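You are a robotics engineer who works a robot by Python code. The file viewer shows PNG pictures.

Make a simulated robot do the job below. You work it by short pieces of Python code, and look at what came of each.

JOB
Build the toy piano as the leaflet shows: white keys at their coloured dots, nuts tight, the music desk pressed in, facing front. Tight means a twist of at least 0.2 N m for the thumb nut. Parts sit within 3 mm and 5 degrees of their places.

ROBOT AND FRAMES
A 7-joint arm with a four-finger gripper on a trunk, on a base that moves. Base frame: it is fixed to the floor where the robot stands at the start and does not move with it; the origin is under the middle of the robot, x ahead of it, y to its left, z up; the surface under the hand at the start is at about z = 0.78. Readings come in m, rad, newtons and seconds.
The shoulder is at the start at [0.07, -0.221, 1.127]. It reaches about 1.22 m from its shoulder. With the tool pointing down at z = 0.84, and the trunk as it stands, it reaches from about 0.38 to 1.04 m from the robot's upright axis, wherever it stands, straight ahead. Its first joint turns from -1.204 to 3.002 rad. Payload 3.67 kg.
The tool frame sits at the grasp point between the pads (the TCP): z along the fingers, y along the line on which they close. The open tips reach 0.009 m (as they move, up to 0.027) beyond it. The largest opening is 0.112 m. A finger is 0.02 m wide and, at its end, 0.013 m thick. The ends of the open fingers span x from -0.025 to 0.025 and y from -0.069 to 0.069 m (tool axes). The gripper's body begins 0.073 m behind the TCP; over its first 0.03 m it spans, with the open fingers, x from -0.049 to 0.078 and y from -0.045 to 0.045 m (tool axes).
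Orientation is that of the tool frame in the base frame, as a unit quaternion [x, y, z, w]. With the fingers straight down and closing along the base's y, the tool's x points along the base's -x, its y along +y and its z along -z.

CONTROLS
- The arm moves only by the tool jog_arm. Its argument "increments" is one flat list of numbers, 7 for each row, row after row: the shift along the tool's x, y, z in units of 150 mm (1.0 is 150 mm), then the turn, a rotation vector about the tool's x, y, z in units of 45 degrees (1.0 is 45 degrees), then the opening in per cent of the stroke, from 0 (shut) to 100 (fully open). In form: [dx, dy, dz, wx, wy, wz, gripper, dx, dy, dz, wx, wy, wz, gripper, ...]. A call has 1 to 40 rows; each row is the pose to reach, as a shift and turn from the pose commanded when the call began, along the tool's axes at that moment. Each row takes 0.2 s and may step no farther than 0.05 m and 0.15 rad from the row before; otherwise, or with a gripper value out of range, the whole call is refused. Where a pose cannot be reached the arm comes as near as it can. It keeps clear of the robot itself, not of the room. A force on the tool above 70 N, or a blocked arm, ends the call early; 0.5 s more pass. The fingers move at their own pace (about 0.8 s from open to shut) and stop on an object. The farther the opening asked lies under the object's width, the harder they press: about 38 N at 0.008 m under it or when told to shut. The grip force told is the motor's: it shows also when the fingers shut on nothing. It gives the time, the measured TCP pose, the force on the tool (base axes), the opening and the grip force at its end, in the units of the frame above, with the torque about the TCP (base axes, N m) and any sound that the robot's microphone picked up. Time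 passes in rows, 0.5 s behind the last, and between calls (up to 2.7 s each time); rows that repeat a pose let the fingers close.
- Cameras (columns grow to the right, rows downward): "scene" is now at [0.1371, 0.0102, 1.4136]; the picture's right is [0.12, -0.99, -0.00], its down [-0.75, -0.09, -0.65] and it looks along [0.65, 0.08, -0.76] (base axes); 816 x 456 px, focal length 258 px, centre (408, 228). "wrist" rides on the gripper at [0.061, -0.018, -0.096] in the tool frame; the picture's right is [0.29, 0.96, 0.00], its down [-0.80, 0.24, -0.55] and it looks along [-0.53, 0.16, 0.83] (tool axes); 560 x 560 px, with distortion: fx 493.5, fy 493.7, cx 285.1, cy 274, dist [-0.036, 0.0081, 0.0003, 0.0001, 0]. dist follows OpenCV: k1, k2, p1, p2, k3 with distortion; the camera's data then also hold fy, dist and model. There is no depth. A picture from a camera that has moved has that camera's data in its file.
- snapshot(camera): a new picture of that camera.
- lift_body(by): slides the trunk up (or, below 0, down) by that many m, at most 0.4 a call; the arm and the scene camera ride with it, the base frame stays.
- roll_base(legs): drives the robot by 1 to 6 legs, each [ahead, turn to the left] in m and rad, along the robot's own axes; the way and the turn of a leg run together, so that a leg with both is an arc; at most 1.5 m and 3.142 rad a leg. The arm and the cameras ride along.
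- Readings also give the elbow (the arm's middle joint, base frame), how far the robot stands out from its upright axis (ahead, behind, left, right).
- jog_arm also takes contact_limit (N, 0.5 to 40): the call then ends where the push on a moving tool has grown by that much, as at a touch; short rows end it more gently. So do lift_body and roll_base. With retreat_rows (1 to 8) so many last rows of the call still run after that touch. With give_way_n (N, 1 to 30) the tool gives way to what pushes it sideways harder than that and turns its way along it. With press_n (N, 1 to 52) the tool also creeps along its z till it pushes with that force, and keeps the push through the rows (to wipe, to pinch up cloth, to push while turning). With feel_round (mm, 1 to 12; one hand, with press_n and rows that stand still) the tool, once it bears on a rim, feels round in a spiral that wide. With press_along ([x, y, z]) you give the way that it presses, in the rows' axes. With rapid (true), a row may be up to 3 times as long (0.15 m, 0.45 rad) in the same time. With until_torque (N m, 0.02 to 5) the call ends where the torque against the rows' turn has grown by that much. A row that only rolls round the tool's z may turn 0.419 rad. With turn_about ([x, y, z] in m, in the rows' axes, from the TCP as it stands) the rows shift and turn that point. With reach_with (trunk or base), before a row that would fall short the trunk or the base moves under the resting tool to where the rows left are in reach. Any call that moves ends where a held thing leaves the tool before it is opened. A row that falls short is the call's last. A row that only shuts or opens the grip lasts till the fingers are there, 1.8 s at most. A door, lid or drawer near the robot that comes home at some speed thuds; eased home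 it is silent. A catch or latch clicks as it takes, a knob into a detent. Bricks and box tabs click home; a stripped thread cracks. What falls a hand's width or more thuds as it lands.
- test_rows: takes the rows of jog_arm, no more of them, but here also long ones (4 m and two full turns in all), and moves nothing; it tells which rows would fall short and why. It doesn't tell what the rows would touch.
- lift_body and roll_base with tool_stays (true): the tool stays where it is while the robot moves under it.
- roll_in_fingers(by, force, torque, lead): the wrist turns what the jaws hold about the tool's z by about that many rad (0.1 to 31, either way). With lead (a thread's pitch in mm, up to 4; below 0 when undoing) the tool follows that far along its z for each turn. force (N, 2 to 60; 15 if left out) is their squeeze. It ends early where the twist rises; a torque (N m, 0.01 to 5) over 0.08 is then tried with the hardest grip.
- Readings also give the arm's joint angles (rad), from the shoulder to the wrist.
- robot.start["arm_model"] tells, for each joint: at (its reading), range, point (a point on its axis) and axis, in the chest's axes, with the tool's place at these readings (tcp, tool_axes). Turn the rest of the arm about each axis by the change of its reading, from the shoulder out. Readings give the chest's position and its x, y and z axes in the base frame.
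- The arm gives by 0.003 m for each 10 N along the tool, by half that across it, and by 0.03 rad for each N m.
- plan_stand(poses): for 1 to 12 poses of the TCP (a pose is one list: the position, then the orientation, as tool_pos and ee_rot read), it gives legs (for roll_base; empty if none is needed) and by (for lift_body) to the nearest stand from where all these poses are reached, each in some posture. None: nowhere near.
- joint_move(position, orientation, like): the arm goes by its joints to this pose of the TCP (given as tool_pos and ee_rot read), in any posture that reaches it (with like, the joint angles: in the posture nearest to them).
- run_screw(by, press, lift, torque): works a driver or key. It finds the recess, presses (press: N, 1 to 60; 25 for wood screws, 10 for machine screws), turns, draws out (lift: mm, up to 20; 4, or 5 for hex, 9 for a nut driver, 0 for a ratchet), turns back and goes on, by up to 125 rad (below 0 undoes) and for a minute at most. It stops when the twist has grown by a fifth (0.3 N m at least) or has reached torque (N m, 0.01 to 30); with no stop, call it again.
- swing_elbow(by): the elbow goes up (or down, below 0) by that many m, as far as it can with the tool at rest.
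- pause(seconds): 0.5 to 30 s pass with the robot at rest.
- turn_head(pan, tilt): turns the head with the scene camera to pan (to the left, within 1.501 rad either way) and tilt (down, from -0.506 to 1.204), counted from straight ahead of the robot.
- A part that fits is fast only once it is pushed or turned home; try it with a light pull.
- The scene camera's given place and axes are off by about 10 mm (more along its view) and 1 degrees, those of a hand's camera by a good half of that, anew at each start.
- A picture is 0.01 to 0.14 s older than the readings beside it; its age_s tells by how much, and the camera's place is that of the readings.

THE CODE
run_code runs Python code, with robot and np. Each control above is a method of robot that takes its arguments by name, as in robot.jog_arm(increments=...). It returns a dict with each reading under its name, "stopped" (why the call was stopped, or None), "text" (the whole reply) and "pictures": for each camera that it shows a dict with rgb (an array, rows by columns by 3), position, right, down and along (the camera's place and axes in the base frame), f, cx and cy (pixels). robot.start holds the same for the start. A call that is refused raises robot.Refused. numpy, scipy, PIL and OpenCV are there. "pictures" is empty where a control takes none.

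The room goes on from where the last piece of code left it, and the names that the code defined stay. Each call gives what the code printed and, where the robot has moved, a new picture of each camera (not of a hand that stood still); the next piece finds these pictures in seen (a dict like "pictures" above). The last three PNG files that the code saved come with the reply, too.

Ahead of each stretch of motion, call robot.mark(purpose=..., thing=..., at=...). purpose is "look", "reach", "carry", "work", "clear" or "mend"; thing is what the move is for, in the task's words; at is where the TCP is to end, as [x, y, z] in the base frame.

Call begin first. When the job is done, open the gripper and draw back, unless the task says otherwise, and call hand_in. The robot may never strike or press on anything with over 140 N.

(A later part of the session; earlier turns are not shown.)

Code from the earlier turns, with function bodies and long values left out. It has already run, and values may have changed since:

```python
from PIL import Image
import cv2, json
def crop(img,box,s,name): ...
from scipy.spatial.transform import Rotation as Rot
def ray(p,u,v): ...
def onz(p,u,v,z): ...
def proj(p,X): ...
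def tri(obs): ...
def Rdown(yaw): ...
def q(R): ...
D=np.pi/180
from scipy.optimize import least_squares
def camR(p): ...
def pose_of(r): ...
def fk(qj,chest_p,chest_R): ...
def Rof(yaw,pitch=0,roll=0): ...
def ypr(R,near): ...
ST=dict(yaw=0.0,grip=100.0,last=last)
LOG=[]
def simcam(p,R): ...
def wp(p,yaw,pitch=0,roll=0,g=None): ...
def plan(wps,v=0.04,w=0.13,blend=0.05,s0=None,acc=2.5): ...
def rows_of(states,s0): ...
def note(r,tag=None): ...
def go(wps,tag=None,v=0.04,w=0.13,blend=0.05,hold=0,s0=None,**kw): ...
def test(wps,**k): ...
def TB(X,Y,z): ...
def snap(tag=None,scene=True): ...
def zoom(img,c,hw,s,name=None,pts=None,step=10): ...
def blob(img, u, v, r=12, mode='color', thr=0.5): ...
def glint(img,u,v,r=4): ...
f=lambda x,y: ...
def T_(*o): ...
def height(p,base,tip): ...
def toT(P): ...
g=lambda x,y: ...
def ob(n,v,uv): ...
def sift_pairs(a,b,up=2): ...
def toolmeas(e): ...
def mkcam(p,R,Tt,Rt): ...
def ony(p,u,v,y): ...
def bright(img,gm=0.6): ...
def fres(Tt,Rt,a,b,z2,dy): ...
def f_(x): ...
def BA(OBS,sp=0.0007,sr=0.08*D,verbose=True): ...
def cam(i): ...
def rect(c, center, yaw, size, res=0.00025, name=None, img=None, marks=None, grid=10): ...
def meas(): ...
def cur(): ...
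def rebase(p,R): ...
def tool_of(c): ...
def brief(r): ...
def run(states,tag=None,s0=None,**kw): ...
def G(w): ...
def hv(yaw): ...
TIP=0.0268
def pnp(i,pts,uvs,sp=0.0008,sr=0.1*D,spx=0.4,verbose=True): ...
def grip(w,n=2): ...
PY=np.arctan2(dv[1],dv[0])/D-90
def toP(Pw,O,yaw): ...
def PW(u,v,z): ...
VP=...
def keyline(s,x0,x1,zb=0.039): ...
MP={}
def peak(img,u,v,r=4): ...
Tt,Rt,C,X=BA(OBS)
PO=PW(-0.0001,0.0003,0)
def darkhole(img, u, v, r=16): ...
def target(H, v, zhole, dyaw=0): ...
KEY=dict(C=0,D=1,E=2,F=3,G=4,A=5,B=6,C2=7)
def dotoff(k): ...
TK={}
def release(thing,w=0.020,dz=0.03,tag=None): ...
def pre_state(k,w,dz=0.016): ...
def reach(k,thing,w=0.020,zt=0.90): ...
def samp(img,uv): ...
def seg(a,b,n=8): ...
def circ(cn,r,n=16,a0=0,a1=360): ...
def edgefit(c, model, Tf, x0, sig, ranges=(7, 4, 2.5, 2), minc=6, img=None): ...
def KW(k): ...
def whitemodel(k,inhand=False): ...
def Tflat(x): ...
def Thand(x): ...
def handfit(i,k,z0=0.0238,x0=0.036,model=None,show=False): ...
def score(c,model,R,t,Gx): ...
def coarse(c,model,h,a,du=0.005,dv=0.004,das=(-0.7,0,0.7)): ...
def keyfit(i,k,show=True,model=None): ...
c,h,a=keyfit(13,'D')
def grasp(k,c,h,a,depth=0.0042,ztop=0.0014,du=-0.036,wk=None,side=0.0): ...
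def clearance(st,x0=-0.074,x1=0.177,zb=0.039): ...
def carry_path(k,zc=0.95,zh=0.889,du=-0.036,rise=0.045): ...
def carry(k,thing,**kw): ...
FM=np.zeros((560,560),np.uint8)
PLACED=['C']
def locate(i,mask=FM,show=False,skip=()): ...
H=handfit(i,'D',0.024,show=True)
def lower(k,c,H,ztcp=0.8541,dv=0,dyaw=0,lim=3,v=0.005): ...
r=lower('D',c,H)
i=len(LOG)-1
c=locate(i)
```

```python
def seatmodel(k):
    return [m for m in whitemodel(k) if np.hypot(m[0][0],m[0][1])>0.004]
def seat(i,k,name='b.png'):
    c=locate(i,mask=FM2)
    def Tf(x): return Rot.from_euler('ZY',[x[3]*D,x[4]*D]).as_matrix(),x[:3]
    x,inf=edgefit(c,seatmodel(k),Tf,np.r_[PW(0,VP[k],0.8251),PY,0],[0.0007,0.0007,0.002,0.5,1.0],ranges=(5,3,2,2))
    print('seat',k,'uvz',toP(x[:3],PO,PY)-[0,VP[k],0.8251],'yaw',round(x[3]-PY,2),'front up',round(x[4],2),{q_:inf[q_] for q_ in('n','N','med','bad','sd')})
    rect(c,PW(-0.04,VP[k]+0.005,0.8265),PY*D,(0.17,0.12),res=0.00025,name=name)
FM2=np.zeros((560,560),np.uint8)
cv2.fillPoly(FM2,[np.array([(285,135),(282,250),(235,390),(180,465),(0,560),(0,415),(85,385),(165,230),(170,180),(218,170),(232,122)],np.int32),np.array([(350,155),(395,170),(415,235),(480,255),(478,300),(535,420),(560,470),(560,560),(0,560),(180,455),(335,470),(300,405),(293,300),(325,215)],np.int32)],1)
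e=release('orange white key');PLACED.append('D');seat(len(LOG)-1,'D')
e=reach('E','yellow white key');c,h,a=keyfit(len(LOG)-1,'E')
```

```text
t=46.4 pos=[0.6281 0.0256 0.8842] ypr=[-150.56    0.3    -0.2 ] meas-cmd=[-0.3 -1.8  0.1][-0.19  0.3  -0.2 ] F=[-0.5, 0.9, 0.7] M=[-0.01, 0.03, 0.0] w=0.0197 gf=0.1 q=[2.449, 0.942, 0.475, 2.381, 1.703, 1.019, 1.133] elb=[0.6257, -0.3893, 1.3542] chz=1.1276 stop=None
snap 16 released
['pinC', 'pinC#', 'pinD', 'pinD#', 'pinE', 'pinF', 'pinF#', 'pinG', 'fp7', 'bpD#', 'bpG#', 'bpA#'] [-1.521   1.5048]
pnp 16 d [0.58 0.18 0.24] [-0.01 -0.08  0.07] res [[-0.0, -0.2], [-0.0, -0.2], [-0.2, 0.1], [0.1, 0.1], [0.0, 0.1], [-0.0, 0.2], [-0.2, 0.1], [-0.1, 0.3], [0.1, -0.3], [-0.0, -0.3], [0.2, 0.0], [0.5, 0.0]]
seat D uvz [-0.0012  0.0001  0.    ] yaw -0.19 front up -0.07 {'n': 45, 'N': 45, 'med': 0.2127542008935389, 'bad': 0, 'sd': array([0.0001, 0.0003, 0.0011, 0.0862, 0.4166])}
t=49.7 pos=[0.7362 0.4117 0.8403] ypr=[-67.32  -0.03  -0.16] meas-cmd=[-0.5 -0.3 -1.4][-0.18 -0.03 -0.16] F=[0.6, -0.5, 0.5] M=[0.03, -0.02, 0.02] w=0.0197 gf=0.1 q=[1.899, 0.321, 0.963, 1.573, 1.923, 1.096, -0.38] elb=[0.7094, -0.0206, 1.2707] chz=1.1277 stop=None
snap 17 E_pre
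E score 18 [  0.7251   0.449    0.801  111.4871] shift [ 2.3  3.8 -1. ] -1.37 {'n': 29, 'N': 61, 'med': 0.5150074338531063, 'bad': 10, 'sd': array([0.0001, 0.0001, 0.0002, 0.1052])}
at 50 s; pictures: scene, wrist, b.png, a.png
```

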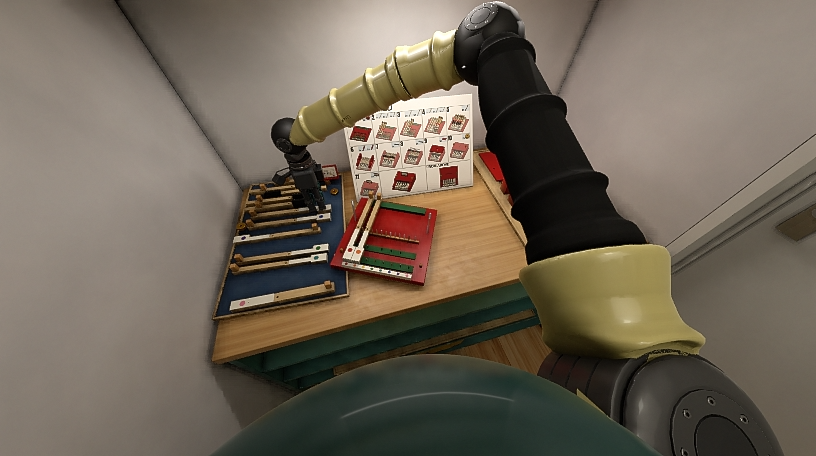

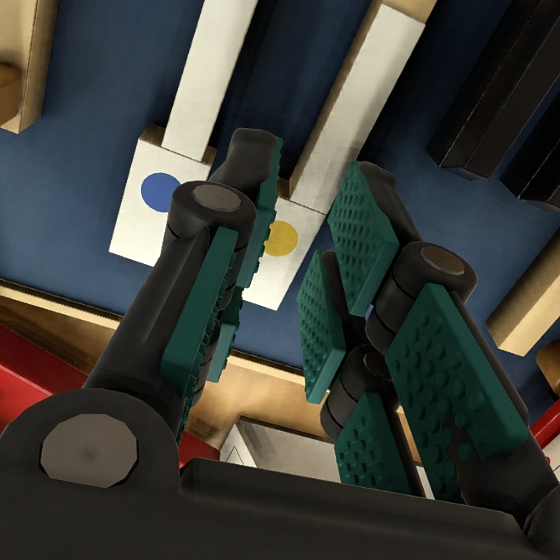

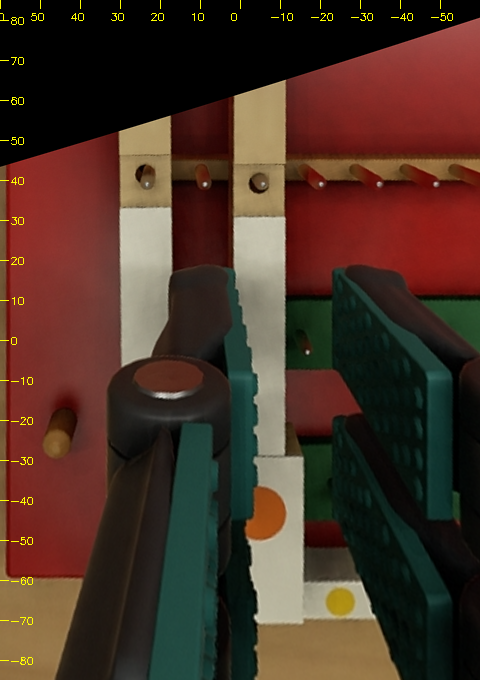

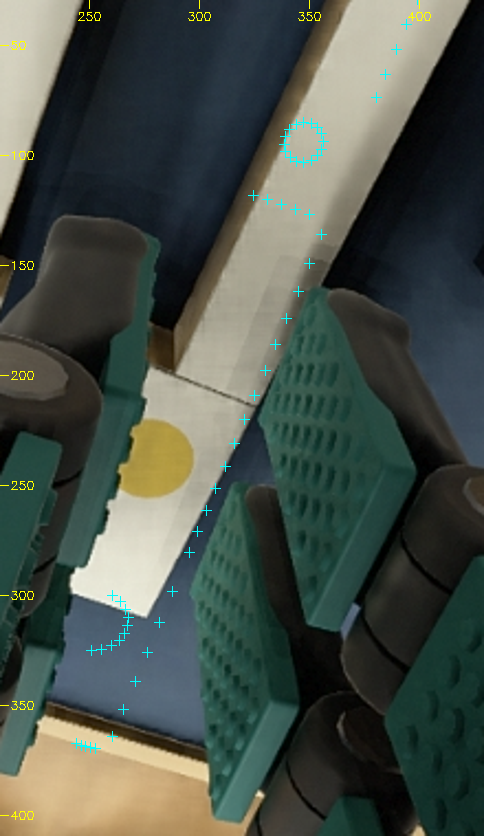

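```python
a=zoom(LOG[16]['scene']['rgb'],(360,215),(160,125),3,step=20);b=zoom(LOG[17]['scene']['rgb'],(360,215),(160,125),3,step=20)
Image.fromarray(a).save('a.png');
zoom(LOG[17]['scene']['rgb'],(385,235),(75,60),9,'b.png',step=10)
zoom(LOG[17]['scene']['rgb'],(285,245),(85,85),7,'c.png',step=10)
for i in(1,3,5,10,16,17): s=LOG[i]['scene'];print(i,s['position'],s['along'],s['right'])
```

```text
1 [0.182  0.0467 1.4118] [ 0.6337  0.0632 -0.771 ] [ 0.099  -0.9951 -0.0003]
3 [0.1822 0.0463 1.4127] [ 0.6336  0.0633 -0.771 ] [ 0.0987 -0.9951 -0.0006]
5 [0.182  0.0467 1.4121] [ 0.6337  0.0633 -0.771 ] [ 0.099  -0.9951 -0.0004]
10 [0.182  0.0467 1.4121] [ 0.6338  0.0632 -0.7709] [ 0.0988 -0.9951 -0.0003]
16 [0.1821 0.0465 1.4124] [ 0.6337  0.0633 -0.771 ] [ 0.0989 -0.9951 -0.0005]
17 [0.1818 0.0468 1.4124] [ 0.6338  0.0632 -0.7709] [ 0.0989 -0.9951 -0.0002]
at 50 s; pictures: a.png, b.png, c.png
```

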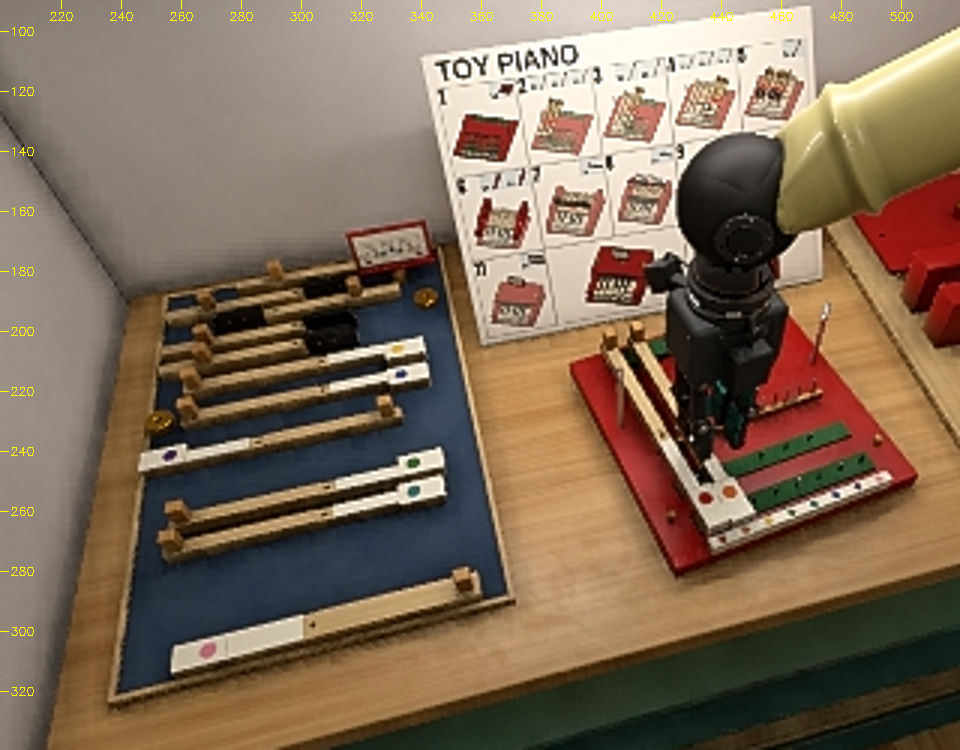

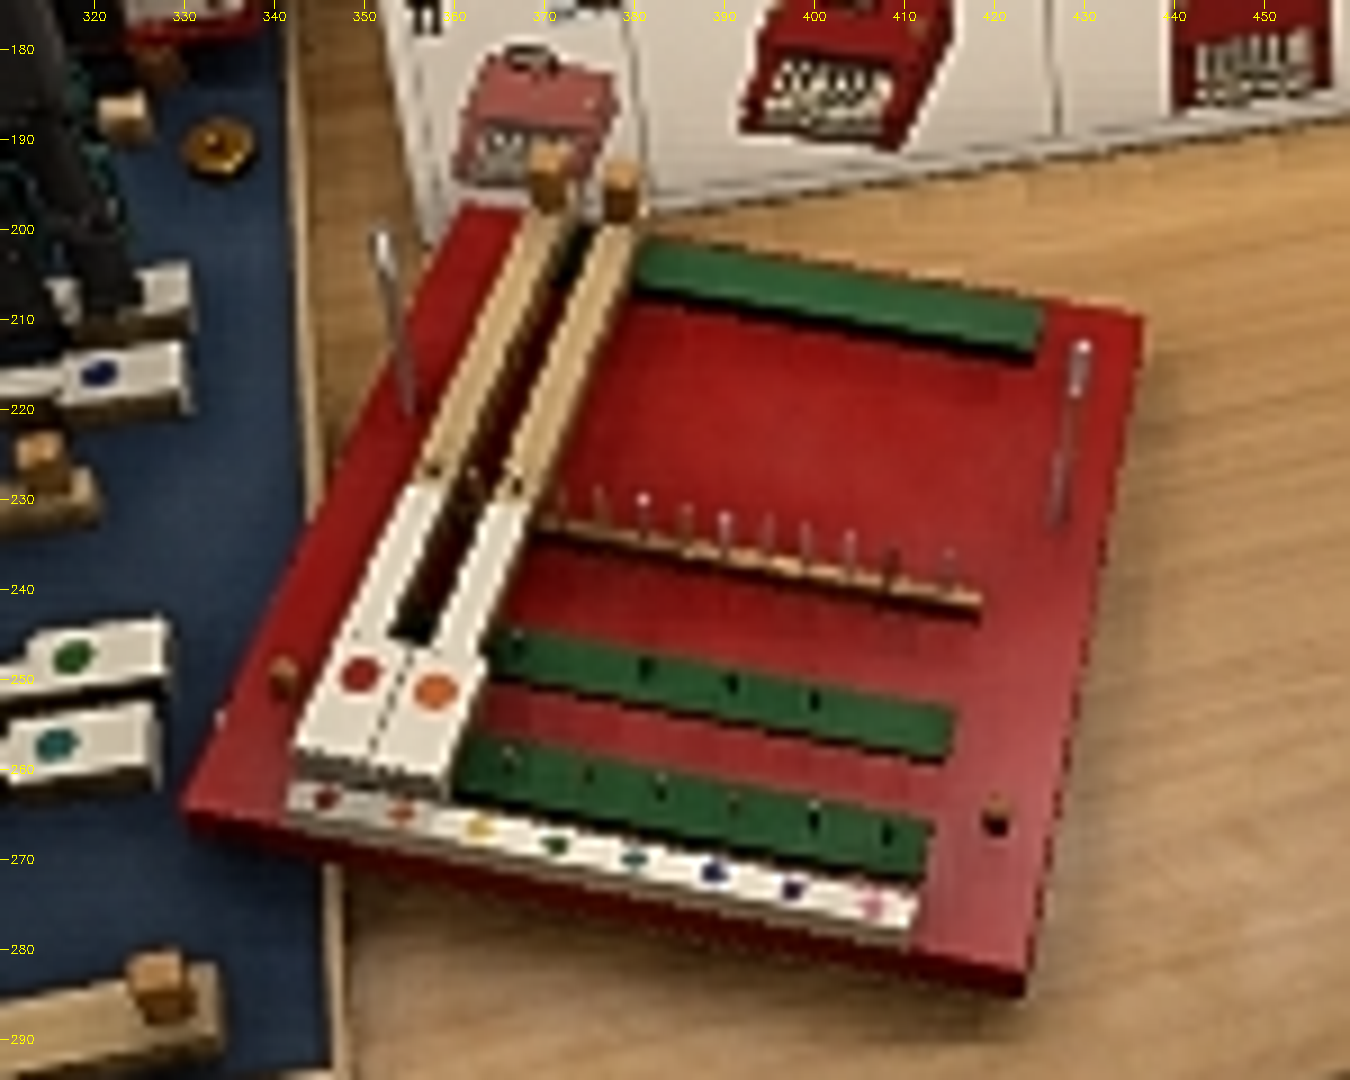

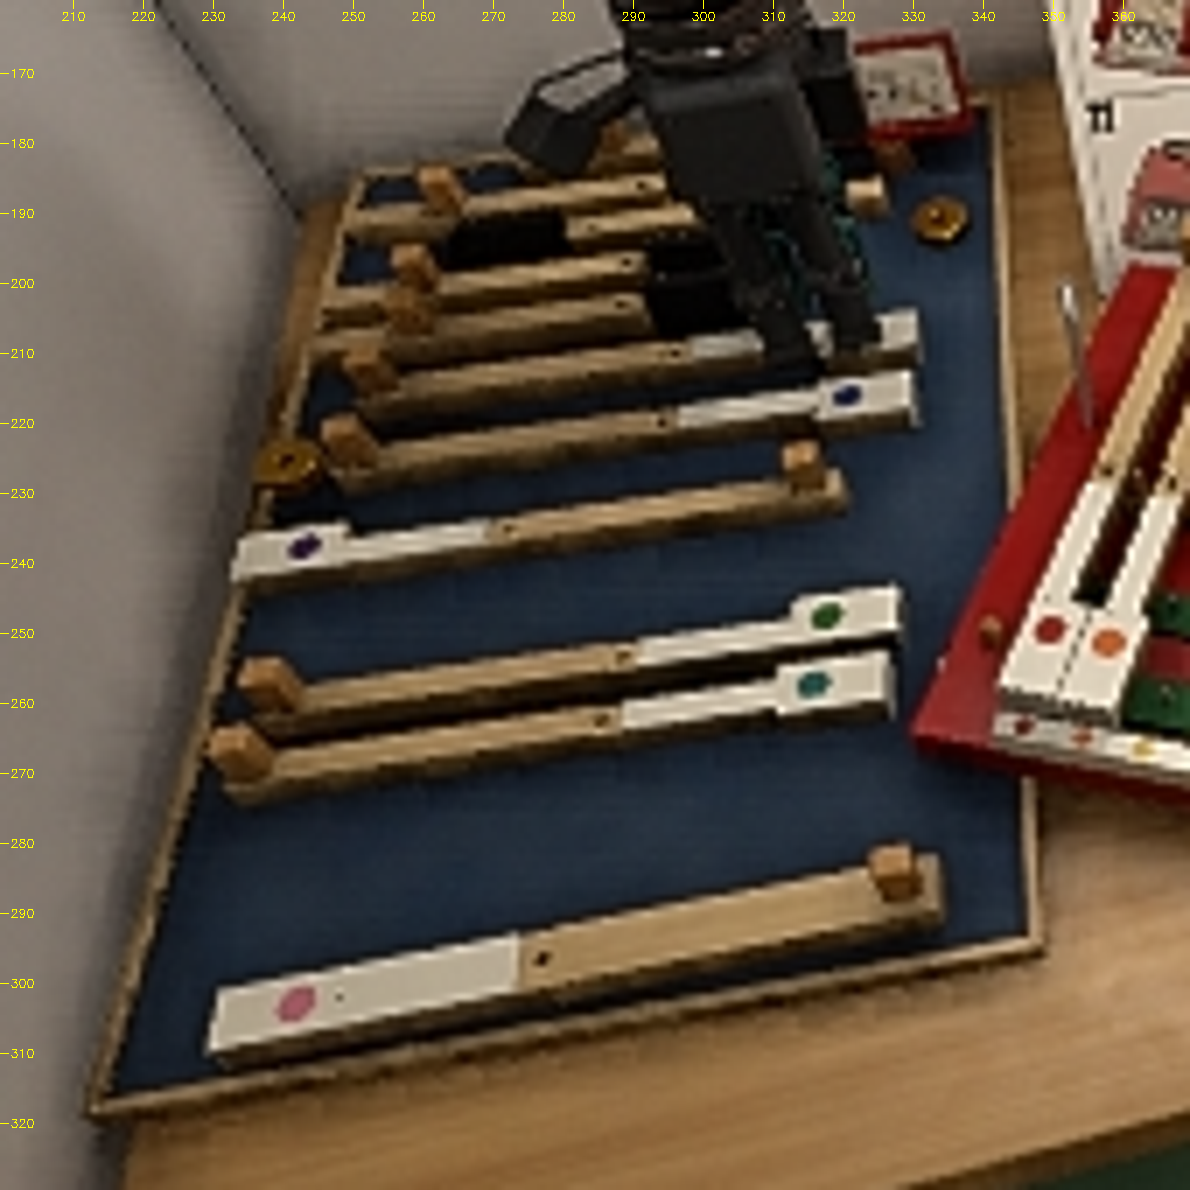

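```python
zoom(LOG[3]['scene']['rgb'],(448,235),(70,55),9,'a.png',step=10)
zoom(LOG[3]['scene']['rgb'],(305,245),(85,85),7,'b.png',step=10)
```

```text
at 50 s; pictures: a.png, b.png
```

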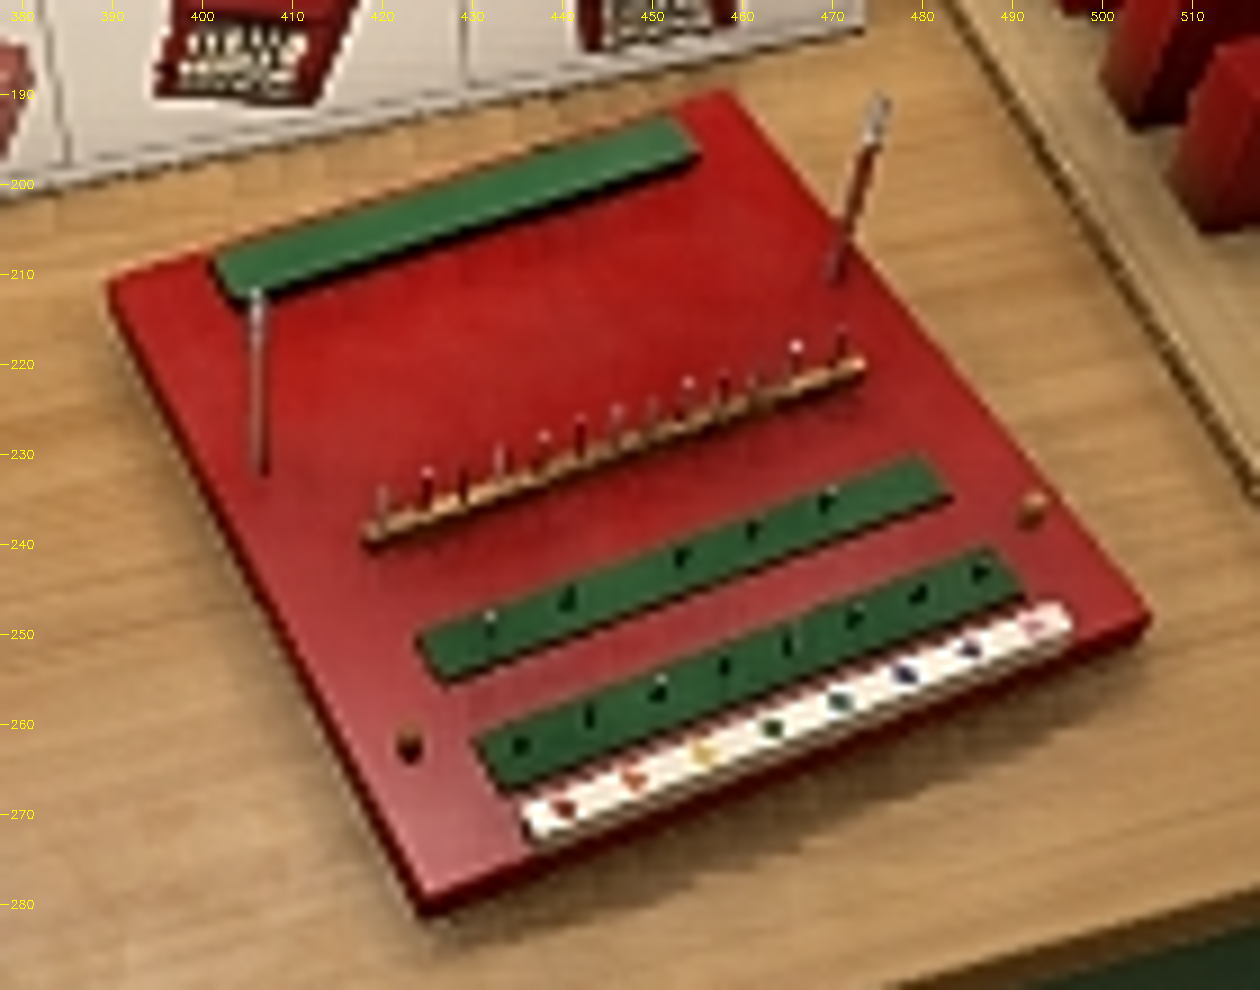

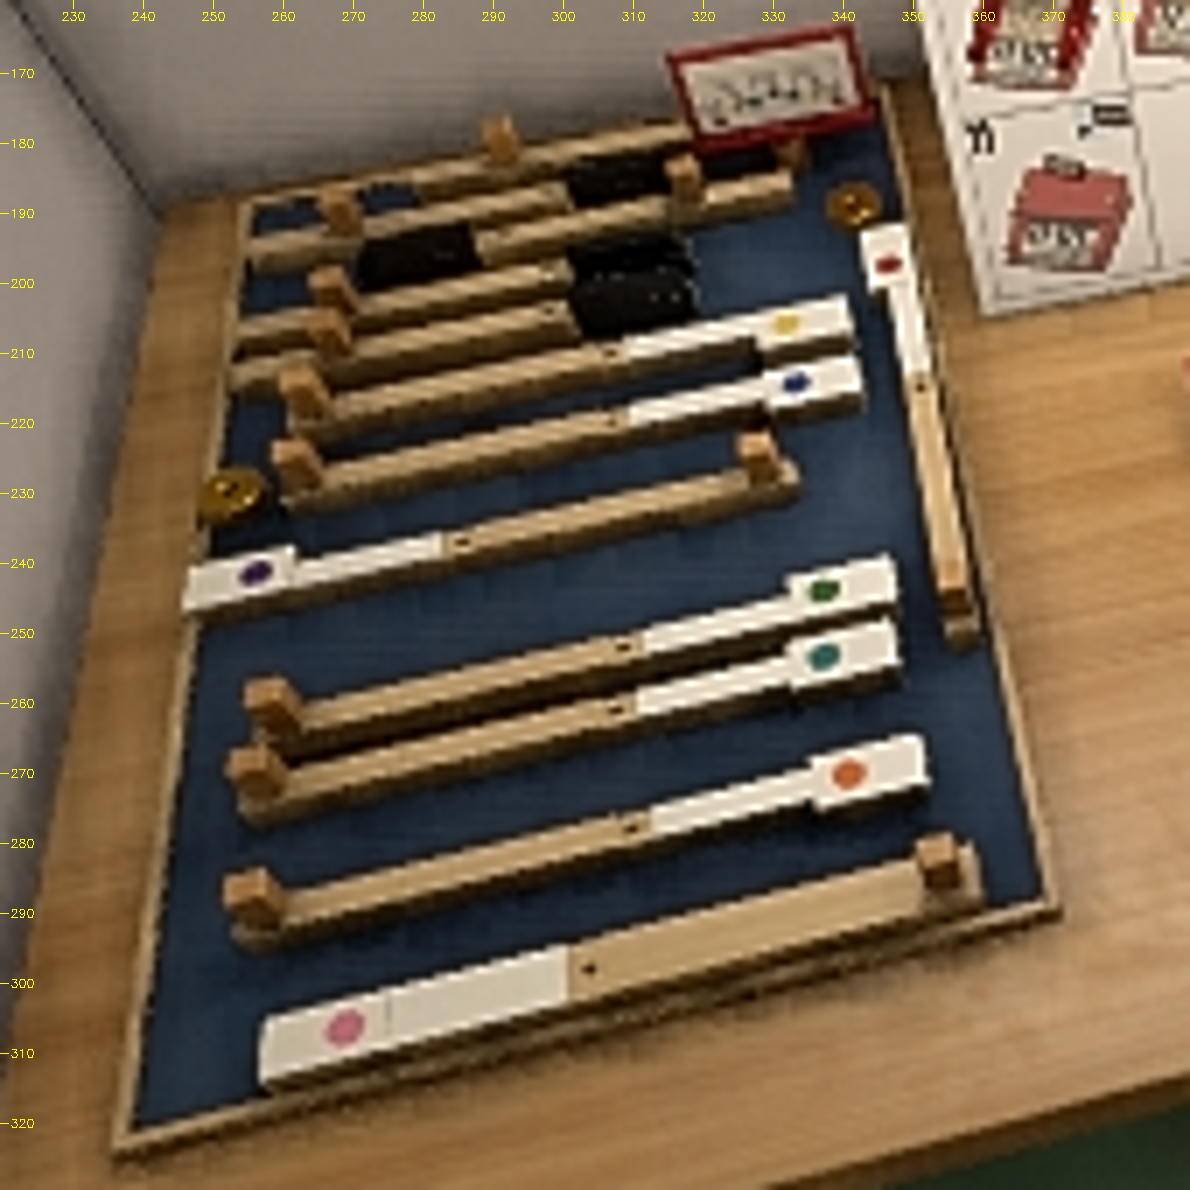

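```python
PO0,PY0=PO.copy(),PY
za=lambda x,y:(378+x/9-0.44,180+y/9-0.44)
zb_=lambda x,y:(220+x/7-0.43,160+y/7-0.43)
pts=[];uvs=[]
for i,xy in enumerate([(566,808),(634,779),(703,753),(772,727),(839,700),(905,675),(970,650),(1035,625)]): pts.append(PW(*MP[f'dot{i}']));uvs.append(za(*xy))
for P_,xy in(((0.044,0.113,0.8878),(257,296)),((0.044,-0.113,0.8878),(883,100)),((-0.1217,0.130,0.8012),(424,897)),((-0.1217,-0.129,0.8012),(1152,615)),((0.1455,0.13,0.8012),(108,283)),((0.1455,-0.129,0.8012),(728,89))): pts.append(PW(*P_));uvs.append(za(*xy))
TK0={k:v for k,v in TK.items()}
for P_,xy in((X['t_redhole'],(921,387)),(X['t_reddot'],(888,264)),(X['t_nut'],(853,204)),(TK['A'][0],(613,421)),(TK['G'][0],(616,709)),(TK['F'][0],(625,647)),(TK['B'][0],(462,542)),(TK['C2'][0],(589,969))): pts.append(P_);uvs.append(zb_(*xy))
pts=np.array(pts);uvs=np.array(uvs)
def scam(s,x):
    Rc=camR(s);d=dict(s);R2=Rc@Rot.from_rotvec(x[3:]).as_matrix();d.update(position=s['position']+Rc@x[:3],right=R2[:,0],down=R2[:,1],along=R2[:,2]);return d
s=least_squares(lambda x:np.r_[((proj(scam(LOG[3]['scene'],x),pts)-uvs)/0.3).ravel(),x[:3]/0.01,x[3:]/0.02],np.zeros(6),x_scale='jac');SX=s.x
print(SX[:3],SX[3:]/D,np.round(s.fun[:-6]*0.3,1))
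def sc(i): return scam(LOG[i]['scene'],SX)
zc=lambda x,y:(310+x/9-0.44,175+y/9-0.44)
zd_=lambda x,y:(200+x/7-0.43,160+y/7-0.43)
s17=sc(17);s3=sc(3)
mp=[MP[f'dot{i}'] for i in range(8)]+[(0.044,0.113,0.8878),(0.044,-0.113,0.8878),(-0.1217,0.13,0.8012),(-0.1217,-0.129,0.8012),(0.1455,0.13,0.8012),(0.1455,-0.129,0.8012),MP['pinF'],MP['pinG']]
uv=[zc(*xy) for xy in[(326,798),(403,812),(480,828),(557,845),(635,859),(714,873),(793,890),(873,907),(381,238),(1083,346),(178,806),(1027,972),(463,202),(1143,316),(643,499),(725,518)]]
mp=np.array(mp)-[0,0,0.8012]
def f_(x): return (proj(s17,mp@Rot.from_euler('ZYX',x[3:]*D).as_matrix().T+x[:3])-uv).ravel()
s=least_squares(f_,[0.68,0.15,0.8012,-3,0,0],x_scale='jac');print('piano',s.x,'sd',0.3*np.sqrt(np.diag(np.linalg.inv(s.jac.T@s.jac))),np.round(s.fun,1));print('was',PO0,PY0,toT(PO0),toT(s.x[:3]))
PN=s.x.copy()
for n,a_,b_,z in(('trayFL',(113,1145),(87,1111),0.793),('trayFR',(1060,904),(1043,941),0.793),('trayBR',(886,92),(996,93),0.793),('trayBL',(243,200),(355,172),0.793),('pinkhole',(589,969),(542,958),0.802),('nutR',(853,204),(941,215),0.8015),('nutL',(232,490),(287,461),0.8015),('yellow',(611,354),(675,353),0.802),('blue',(613,421),(662,421),0.802),('teal',(616,709),(602,720),0.802),('green',(625,647),(624,657),0.802),('purple',(462,542),(508,529),0.802)):
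    p0=toT(onz(s3,*zb_(*a_),z));p1=toT(onz(s17,*zd_(*b_),z));print(n,p0,p1,np.round((p1-p0)*1000))
for n,a_,b_ in(('leafBL',(360.3,204.3),(356.5,201.5)),('leafBR',(474,183),(473,185))):
    p0=toT(onz(s3,*a_,0.783));p1=toT(onz(s17,*b_,0.783));print(n,p0,p1,np.round((p1-p0)*1000))
for n,xy in dict(FL=(212.5,361),BL=(242,189),FR=(650,243),BR=(541,138)).items(): print(n,toT(onz(s3,*xy,0.783)))
```

```text
[-0.0077 -0.0029  0.0054] [-0.0192 -0.426  -0.6706] [-0.1 -0.1  0.1  0.1  0.1  0.  -0.  -0.  -0.   0.1 -0.1  0.1 -0.1  0.1 -0.3  0.2 -0.1 -0.1  0.2 -0.1  0.  -0.1  0.3 -0.4 -0.4 -0.   0.3  0.3 -0.  -0.   0.2
  0.2 -0.1 -0.1 -0.2  0.   0.2  0.1 -0.2  0.1 -0.  -0.1  0.2 -0.2]
piano [ 0.6408  0.1675  0.8038 -5.2193  0.3496  1.1794] sd [0.0009 0.0004 0.0012 0.1364 0.2707 0.269 ] [ 0.4  0.2  0.2  0.3  0.1  0.2  0.1 -0.1  0.   0.1 -0.1  0.2 -0.1  0.  -0.2 -0.2 -0.4 -0.8 -0.1  0.2  0.1 -0.2 -0.2 -0.2 -0.3  0.3  0.4  0.2  0.1  0.2  0.1
 -0.3]
was [ 0.6885 -0.0058  0.    ] 29.575485484341712 [ 0.6407 -0.2521  0.    ] [ 0.6583 -0.0733  0.8038]
trayFL [0.506  0.3252 0.793 ] [0.5323 0.3824 0.793 ] [26. 57.  0.]
trayFR [ 0.5134 -0.0004  0.793 ] [0.513 0.058 0.793] [-0. 58.  0.]
trayBR [1.0068 0.013  0.793 ] [1.0096 0.0292 0.793 ] [ 3. 16.  0.]
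trayBL [1.0015 0.3376 0.793 ] [1.0272 0.3544 0.793 ] [26. 17.  0.]
pinkhole [0.5259 0.1661 0.802 ] [0.5466 0.2311 0.802 ] [21. 65.  0.]
nutR [0.9111 0.0377 0.8015] [0.909  0.0639 0.8015] [-2. 26.  0.]
nutL [0.7926 0.3158 0.8015] [0.8189 0.3542 0.8015] [26. 38.  0.]
yellow [0.8347 0.1555 0.802 ] [0.8436 0.1899 0.802 ] [ 9. 34.  0.]
blue [0.7919 0.155  0.802 ] [0.8016 0.1949 0.802 ] [10. 40.  0.]
teal [0.6355 0.1555 0.802 ] [0.645  0.2144 0.802 ] [10. 59.  0.]
green [0.665  0.1516 0.802 ] [0.6738 0.2071 0.802 ] [ 9. 55.  0.]
purple [0.7375 0.2177 0.802 ] [0.7543 0.2571 0.802 ] [17. 39.  0.]
leafBL [ 0.8373 -0.0157  0.783 ] [ 0.8537 -0.0044  0.783 ] [16. 11.  0.]
leafBR [ 0.8424 -0.4362  0.783 ] [ 0.8329 -0.4276  0.783 ] [-9.  9.  0.]
FL [0.4345 0.3671 0.783 ]
BL [1.0207 0.3856 0.783 ]
FR [ 0.4561 -0.8377  0.783 ]
BR [ 1.0481 -0.8471  0.783 ]
at 50 s; pictures: none, as the robot has not moved
```

```python
def boxd(P,lo,hi):
    d=np.maximum(np.array(lo)-P,P-np.array(hi));return np.linalg.norm(np.maximum(d,0),axis=1)+np.minimum(d.max(1),0)
def handboxes(g):
    w=g/100*0.1121;k=max(w/2+0.026,0.03);tip=0.027 if w<0.06 else 0.027-(w-0.06)*0.2
    return [((-0.025,-w/2-0.014,0.0),(0.025,w/2+0.014,tip)),((-0.027,-k,-0.035),(0.027,k,0.0)),((-0.028,-max(k,0.047),-0.073),(0.028,max(k,0.047),-0.035)),((-0.05,-0.05,-0.15),(0.10,0.05,-0.073)),((-0.06,-0.06,-0.30),(0.06,0.06,-0.15))]
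def line(a,b,n=12): return np.linspace(a,b,n)
def plane(a,b,c_,n=25,m=15): return np.array([a+(b-a)*s+(c_-a)*t for s in np.linspace(0,1,n) for t in np.linspace(0,1,m)])
OB={}
def set_obstacles(RP=None,tP=None):
    PWf=PW if RP is None else (lambda u,v,z: RP@np.array([u,v,z-0.8012])+tP)
    OB['studs']=np.vstack([line(PWf(0.044,s*0.113,0.80),PWf(0.044,s*0.113,0.891),25)+d for s in(1,-1) for d in([0.003,0,0],[-0.003,0,0],[0,0.003,0],[0,-0.003,0])])
    OB['hammers']=np.array([PWf(u,v,0.846) for u in np.linspace(0.085,0.135,6) for v in np.linspace(-0.094,0.094,20)])
    a=TB(0.852,0.0,0.783);b=TB(0.831,-0.435,0.783);OB['leaflet']=plane(a,b,a+TB(0.15,0,0.265),45,30)
    OB['wallL']=plane(TB(0.3,0.375,0.78),TB(1.02,0.39,0.78),TB(0.3,0.375,1.3),60,30)
    OB['wallB']=plane(TB(1.035,0.39,0.78),TB(1.06,-0.85,0.78),TB(1.035,0.39,1.3),100,30)
    OB['wallR']=plane(TB(0.3,-0.845,0.78),TB(1.06,-0.855,0.78),TB(0.3,-0.845,1.3),60,30)
def check(st,held=None,skip=(),s0=None):
    st=np.vstack([cur() if s0 is None else s0,st]);S=np.vstack([np.linspace(a,b,5)[:-1] for a,b in zip(st[:-1],st[1:])]+[st[-1:]]);out={}
    for n,P in OB.items():
        if n in skip: continue
        m=9
        for s in S:
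            Q=(P-s[:3])@Rof(*s[3:6]);Q=Q[np.abs(Q).max(1)<0.4]
            if len(Q):
                for lo,hi in handboxes(s[6])+(held or []): m=min(m,boxd(Q,lo,hi).min())
        out[n]=round(float(m),3)
    return out
def safe(st,held=None,skip=(),margin=0.008):
    o=check(st,held,skip);print('clearance',{k:v for k,v in o.items() if v<0.1});assert min(o.values())>=margin,o
RP=Rot.from_euler('ZYX',PN[3:]*D).as_matrix();tP=PN[:3].copy();set_obstacles(RP,tP)
OB['desk']=plane(TB(0.95,0.045,0.80),TB(0.96,0.14,0.80),TB(0.985,0.045,0.875),10,8)
rebase(*tool_of(cam(17)))
s=cur();yr=PN[3]-90;P=RP@[0,0.003,0.078]+tP
W=[wp(s[:3]+[0,0,0.12],s[3]/D),wp(np.r_[P[:2],0.965],yr,g=G(0.024)),wp(P,yr)]
st=plan(W,blend=0.05);safe(st)
robot.mark(purpose="mend",thing="piano base (back to its place)",at=list(P-[0,0,0.05]))
r=run(np.vstack([st,st[-1:]]));e=snap('rail_pre');c=cam(len(LOG)-1)
zoom(bright(c['rgb'],0.8),(280,250),(280,250),2.4,'a.png',pts=proj(c,[RP@(np.array(x)-[0,0,0.8012])+tP for x in MP.values()]),step=50);
```

```text
clearance {'studs': 0.04, 'hammers': 0.057, 'leaflet': 0.08, 'desk': 0.093}
t=52.8 pos=[0.6401 0.1693 0.8816] ypr=[-94.87   0.39   0.26] meas-cmd=[-1.3  0.5 -0.2][0.35 0.39 0.26] F=[-0.4, -0.3, 0.0] M=[-0.01, 0.02, 0.01] w=0.0237 gf=0.0 q=[2.194, 0.696, 0.771, 2.192, 1.777, 1.028, 0.279] elb=[0.6869, -0.2435, 1.3509] chz=1.1277 stop=None
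snap 18 rail_pre
at 53 s; pictures: scene, wrist, a.png
```

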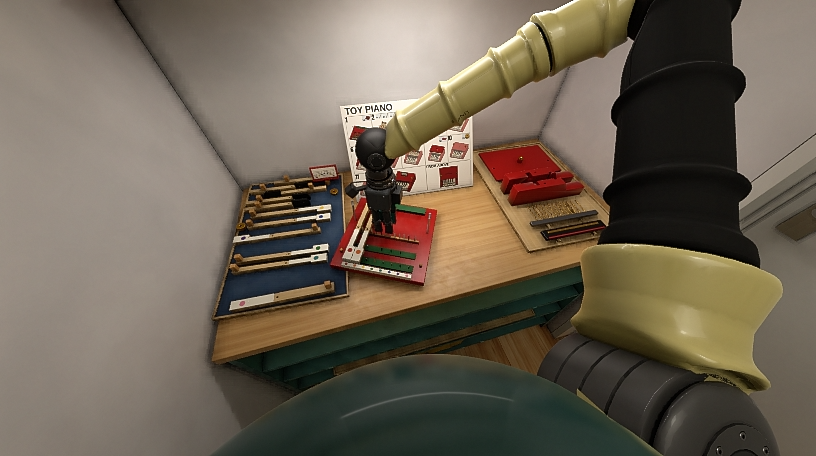

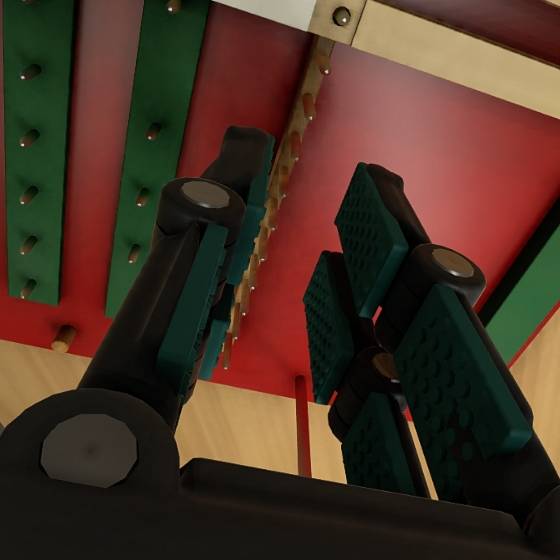

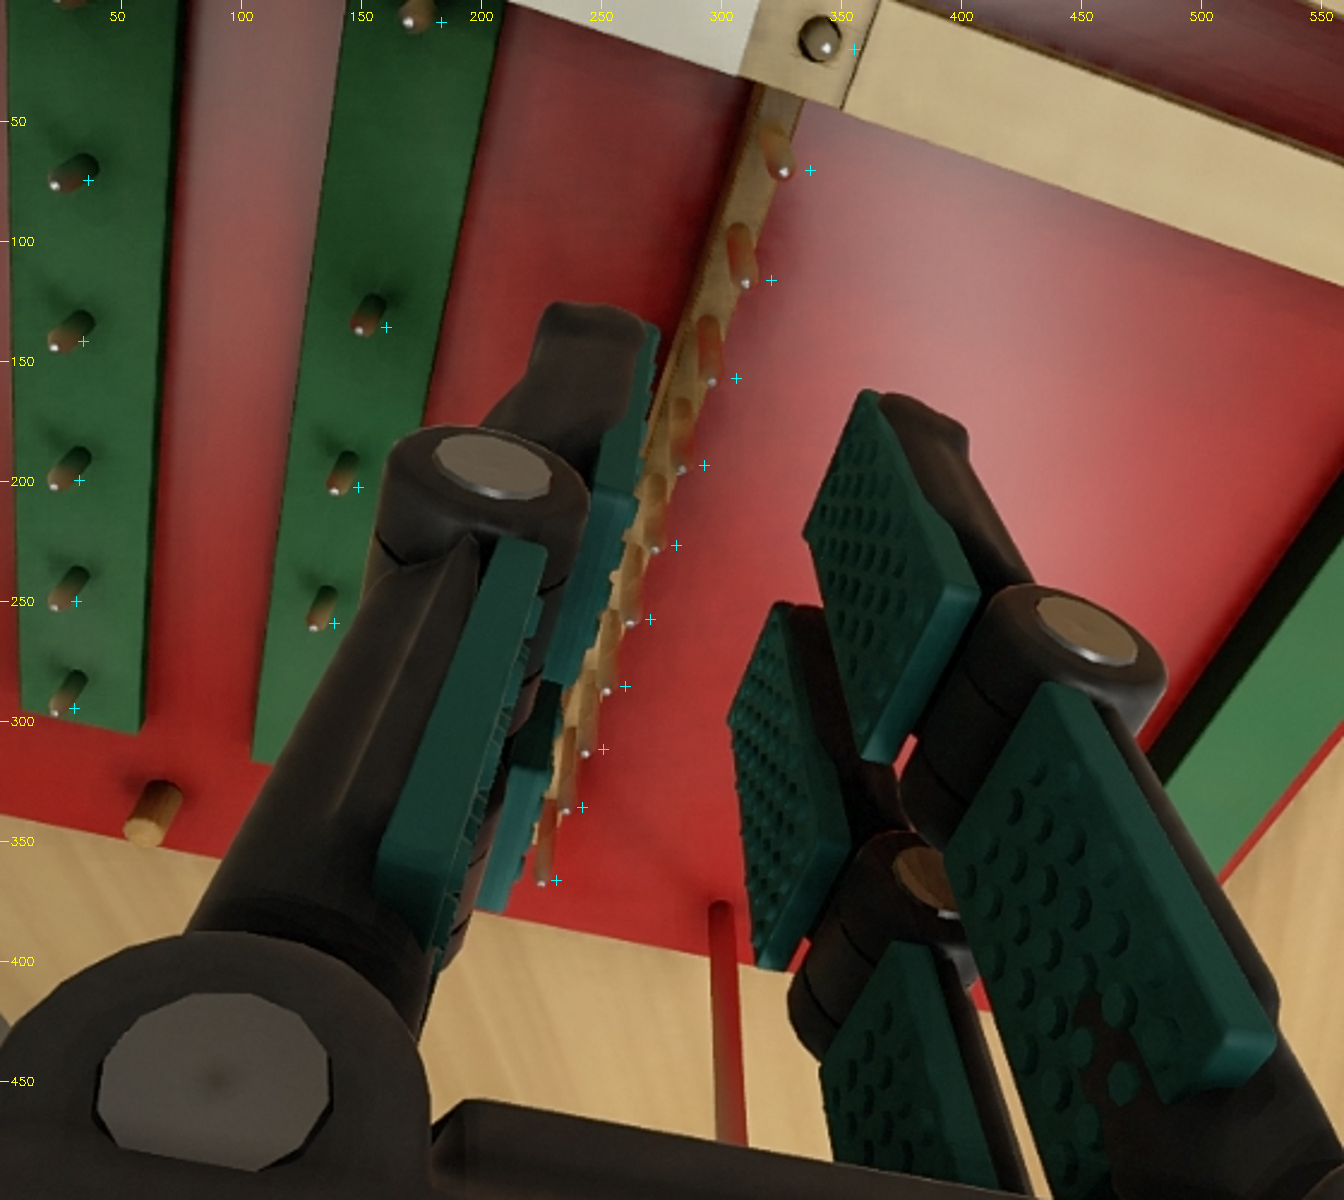

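```python
h_=lambda x,y:(x/2.4-0.29,y/2.4-0.29)
obs={'pinD':(825,47),'pinD#':(784,172),'pinE':(745,283),'pinF':(712,381),'pinF#':(682,469),'pinG':(655,549),'pinG#':(630,622),'pinA':(607,690),'pinA#':(585,753),'pinC2':(541,882),'bpD#':(409,21),'bpF#':(358,329),'bpG#':(335,490),'bpA#':(314,626),'fp3':(55,185),'fp4':(54,347),'fp5':(54,486),'fp6':(54,606),'fp7':(55,712)}
uv=np.array([glint(c['rgb'],*h_(*xy),2) for xy in obs.values()]);mp=np.array([MP[n] for n in obs])-[0,0,0.8012]
s=least_squares(lambda x:(proj(c,mp@Rot.from_euler('ZYX',x[3:]*D).as_matrix().T+x[:3])-uv).ravel(),PN,x_scale='jac',loss='soft_l1');PN=s.x
print(PN,np.round(s.fun,1))
```

```text
[ 0.6376  0.1675  0.8058 -4.8313  0.6649  1.8873] [ 0.1 -0.1  0.1 -0.1 -0.2  0.   0.   0.2  0.2 -0.2 -0.3  0.2 -0.   0.3 -0.1 -0.1 -0.1 -0.2 -0.1 -0.3 -0.  -0.1  0.1  0.  -0.   0.2  0.2  0.1  0.1 -0.1 -0.1
 -0.1  0.2  0.1 -0.   0.1 -0.1  0.1]
at 53 s; pictures: none, as the robot has not moved
```

```python
RP=Rot.from_euler('ZYX',PN[3:]*D).as_matrix();tP=PN[:3].copy();set_obstacles(RP,tP)
rebase(*tool_of(c))
def state(p,R,g=None): return np.r_[p,ypr(R,cur()[3]),ST['grip'] if g is None else g]
Rg=RP@Rof(-90*D);pg=RP@[0,0.003,0.002+TIP]+tP
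A=state(pg+RP@[0,0,0.03],Rg);B=state(pg,Rg)
st=plan([A,B],v=0.015,blend=0.01);safe(st)
s=st[-1].copy();s[6]=0
r=run(np.vstack([st,st[-1:],[s],[s],[s]]))
assert 0.003<r['gripper_width']<0.008
U=wp(pg+[0,0,0.016],PN[3]-90)
r=go([U],v=0.006,w=0.02,hold=3);e=snap('piano_lift')
zoom(e['scene']['rgb'],(385,235),(75,60),8,'b.png',step=10);
```

```text
clearance {'studs': 0.014, 'hammers': 0.042}
t=55.4 pos=[0.6416 0.1704 0.8357] ypr=[-94.96  -1.91  -0.73] meas-cmd=[3.5 0.9 1. ][-0.1  -0.03 -0.07] F=[0.3, -2.2, 0.6] M=[-0.4, -0.01, 0.29] w=0.0059 gf=37.4 q=[2.124, 0.698, 0.738, 2.194, 1.686, 0.941, 0.316] elb=[0.6987, -0.2364, 1.3227] chz=1.1276 stop=None
   > mean force: [-0.12, -1.42, 0.15]
t=57.9 pos=[0.6393 0.1684 0.852 ] ypr=[-95.11  -0.06  -0.41] meas-cmd=[ 1.2 -1.1  1.3][-0.27 -0.06 -0.41] F=[0.1, -0.4, -13.1] M=[0.04, 0.13, 0.02] w=0.0059 gf=37.3 q=[2.15, 0.686, 0.749, 2.189, 1.731, 0.983, 0.305] elb=[0.695, -0.2342, 1.3333] chz=1.1271 stop=None
   > mean force: [-0.01, 0.08, -12.94]
snap 19 piano_lift
at 58 s; pictures: scene, wrist, b.png
```

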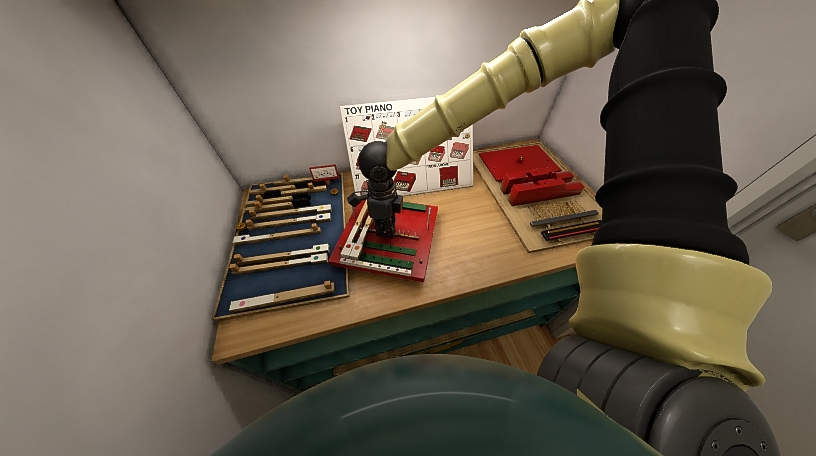

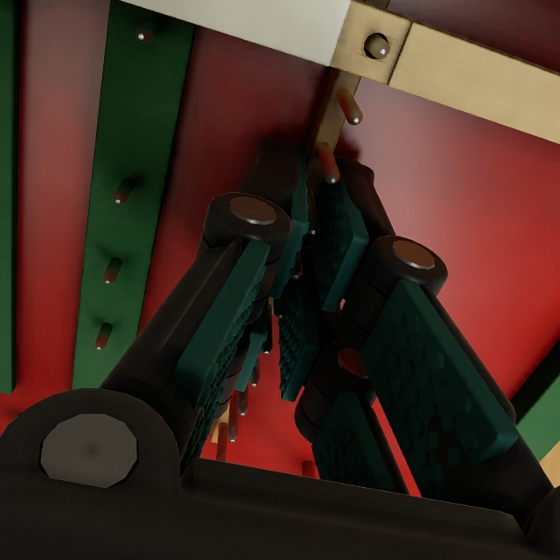

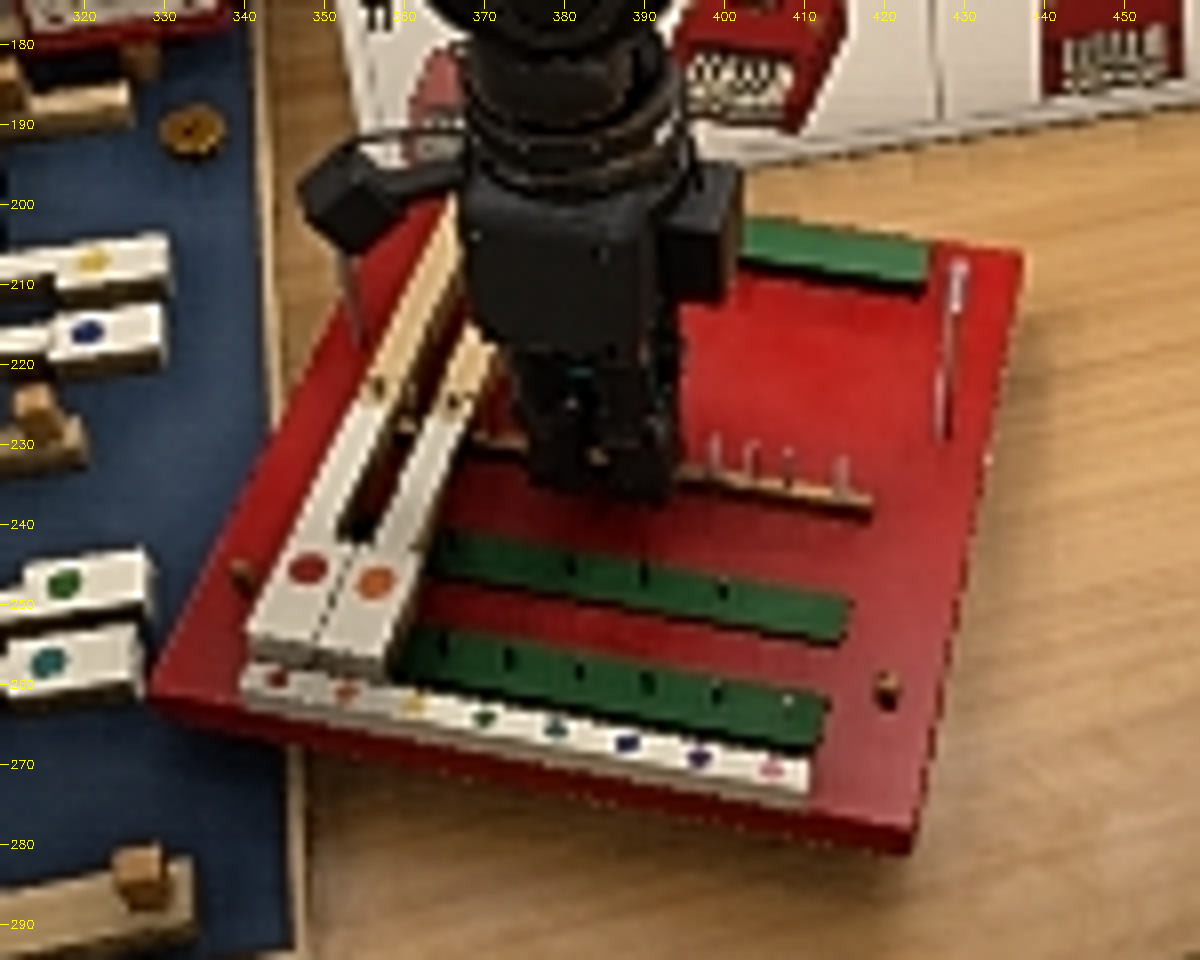

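```python
s=cur();Pe=PO0+0.003*hv(PY0+90);ze=0.8012+0.002+TIP
robot.mark(purpose="mend",thing="piano base (back to its place)",at=[Pe[0],Pe[1],ze])
st=plan([wp([Pe[0],Pe[1],s[2]],PY0-90),wp([Pe[0],Pe[1],ze+0.006],PY0-90)],v=0.016,w=0.06,blend=0.012,acc=3)
st=np.vstack([st,plan([wp([Pe[0],Pe[1],ze-0.0005],PY0-90)],v=0.003,s0=st[-1],acc=1)])
safe(st,skip=('studs','hammers'))
r=run(np.vstack([st,st[-1:],st[-1:]]));e=snap('piano_down')
```

```text
clearance {}
t=62.0 pos=[ 0.6883 -0.0033  0.83  ] ypr=[-60.77  -0.12   0.2 ] meas-cmd=[ 1.3 -0.1  0.5][-0.34 -0.12  0.2 ] F=[0.6, 0.2, -12.5] M=[0.01, -0.01, -0.05] w=0.0059 gf=37.1 q=[2.278, 1.089, 0.55, 2.269, 1.576, 1.091, -0.546] elb=[0.636, -0.4294, 1.2699] chz=1.1282 stop=None
   > mean force: [0.32, 0.92, -11.49]
snap 20 piano_down
at 62 s; pictures: scene, wrist
```

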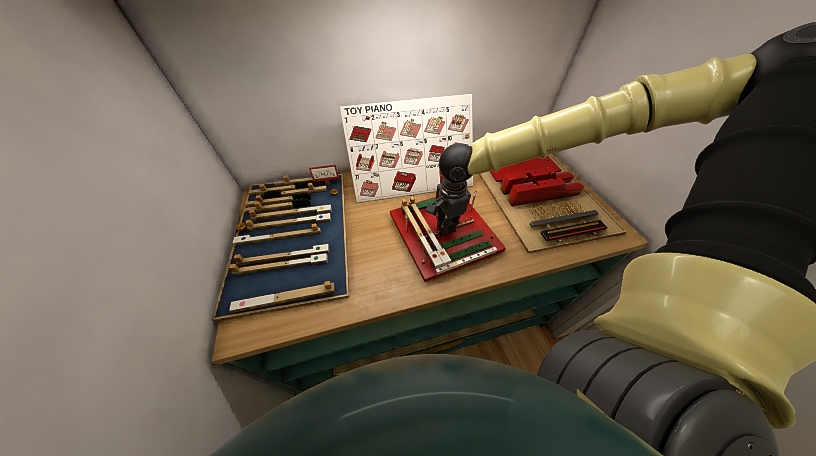

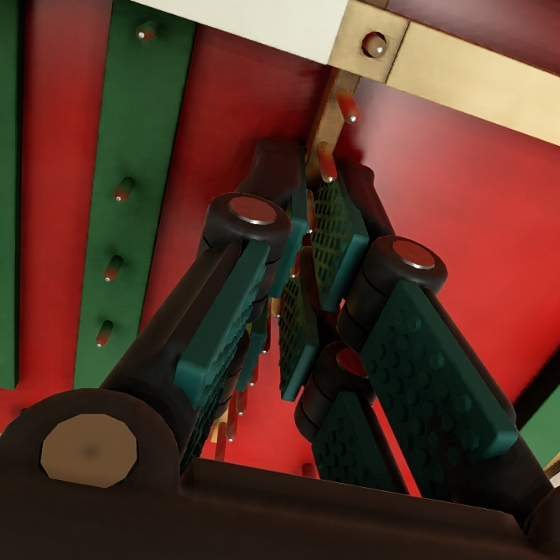

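```python
s=cur();s[2]-=0.0035
r=go([s],v=0.002,hold=3)
```

```text
t=63.5 pos=[ 0.6879 -0.004   0.8289] ypr=[-60.93  -0.12   0.2 ] meas-cmd=[ 0.9 -0.8  2.9][-0.5  -0.12  0.2 ] F=[2.3, 0.8, -1.8] M=[0.0, -0.02, 0.04] w=0.0059 gf=38.5 q=[2.271, 1.093, 0.557, 2.269, 1.573, 1.094, -0.541] elb=[0.6341, -0.4316, 1.27] chz=1.1282 stop=None
   > mean force: [1.54, 0.38, -2.01]
at 64 s; pictures: scene, wrist
```

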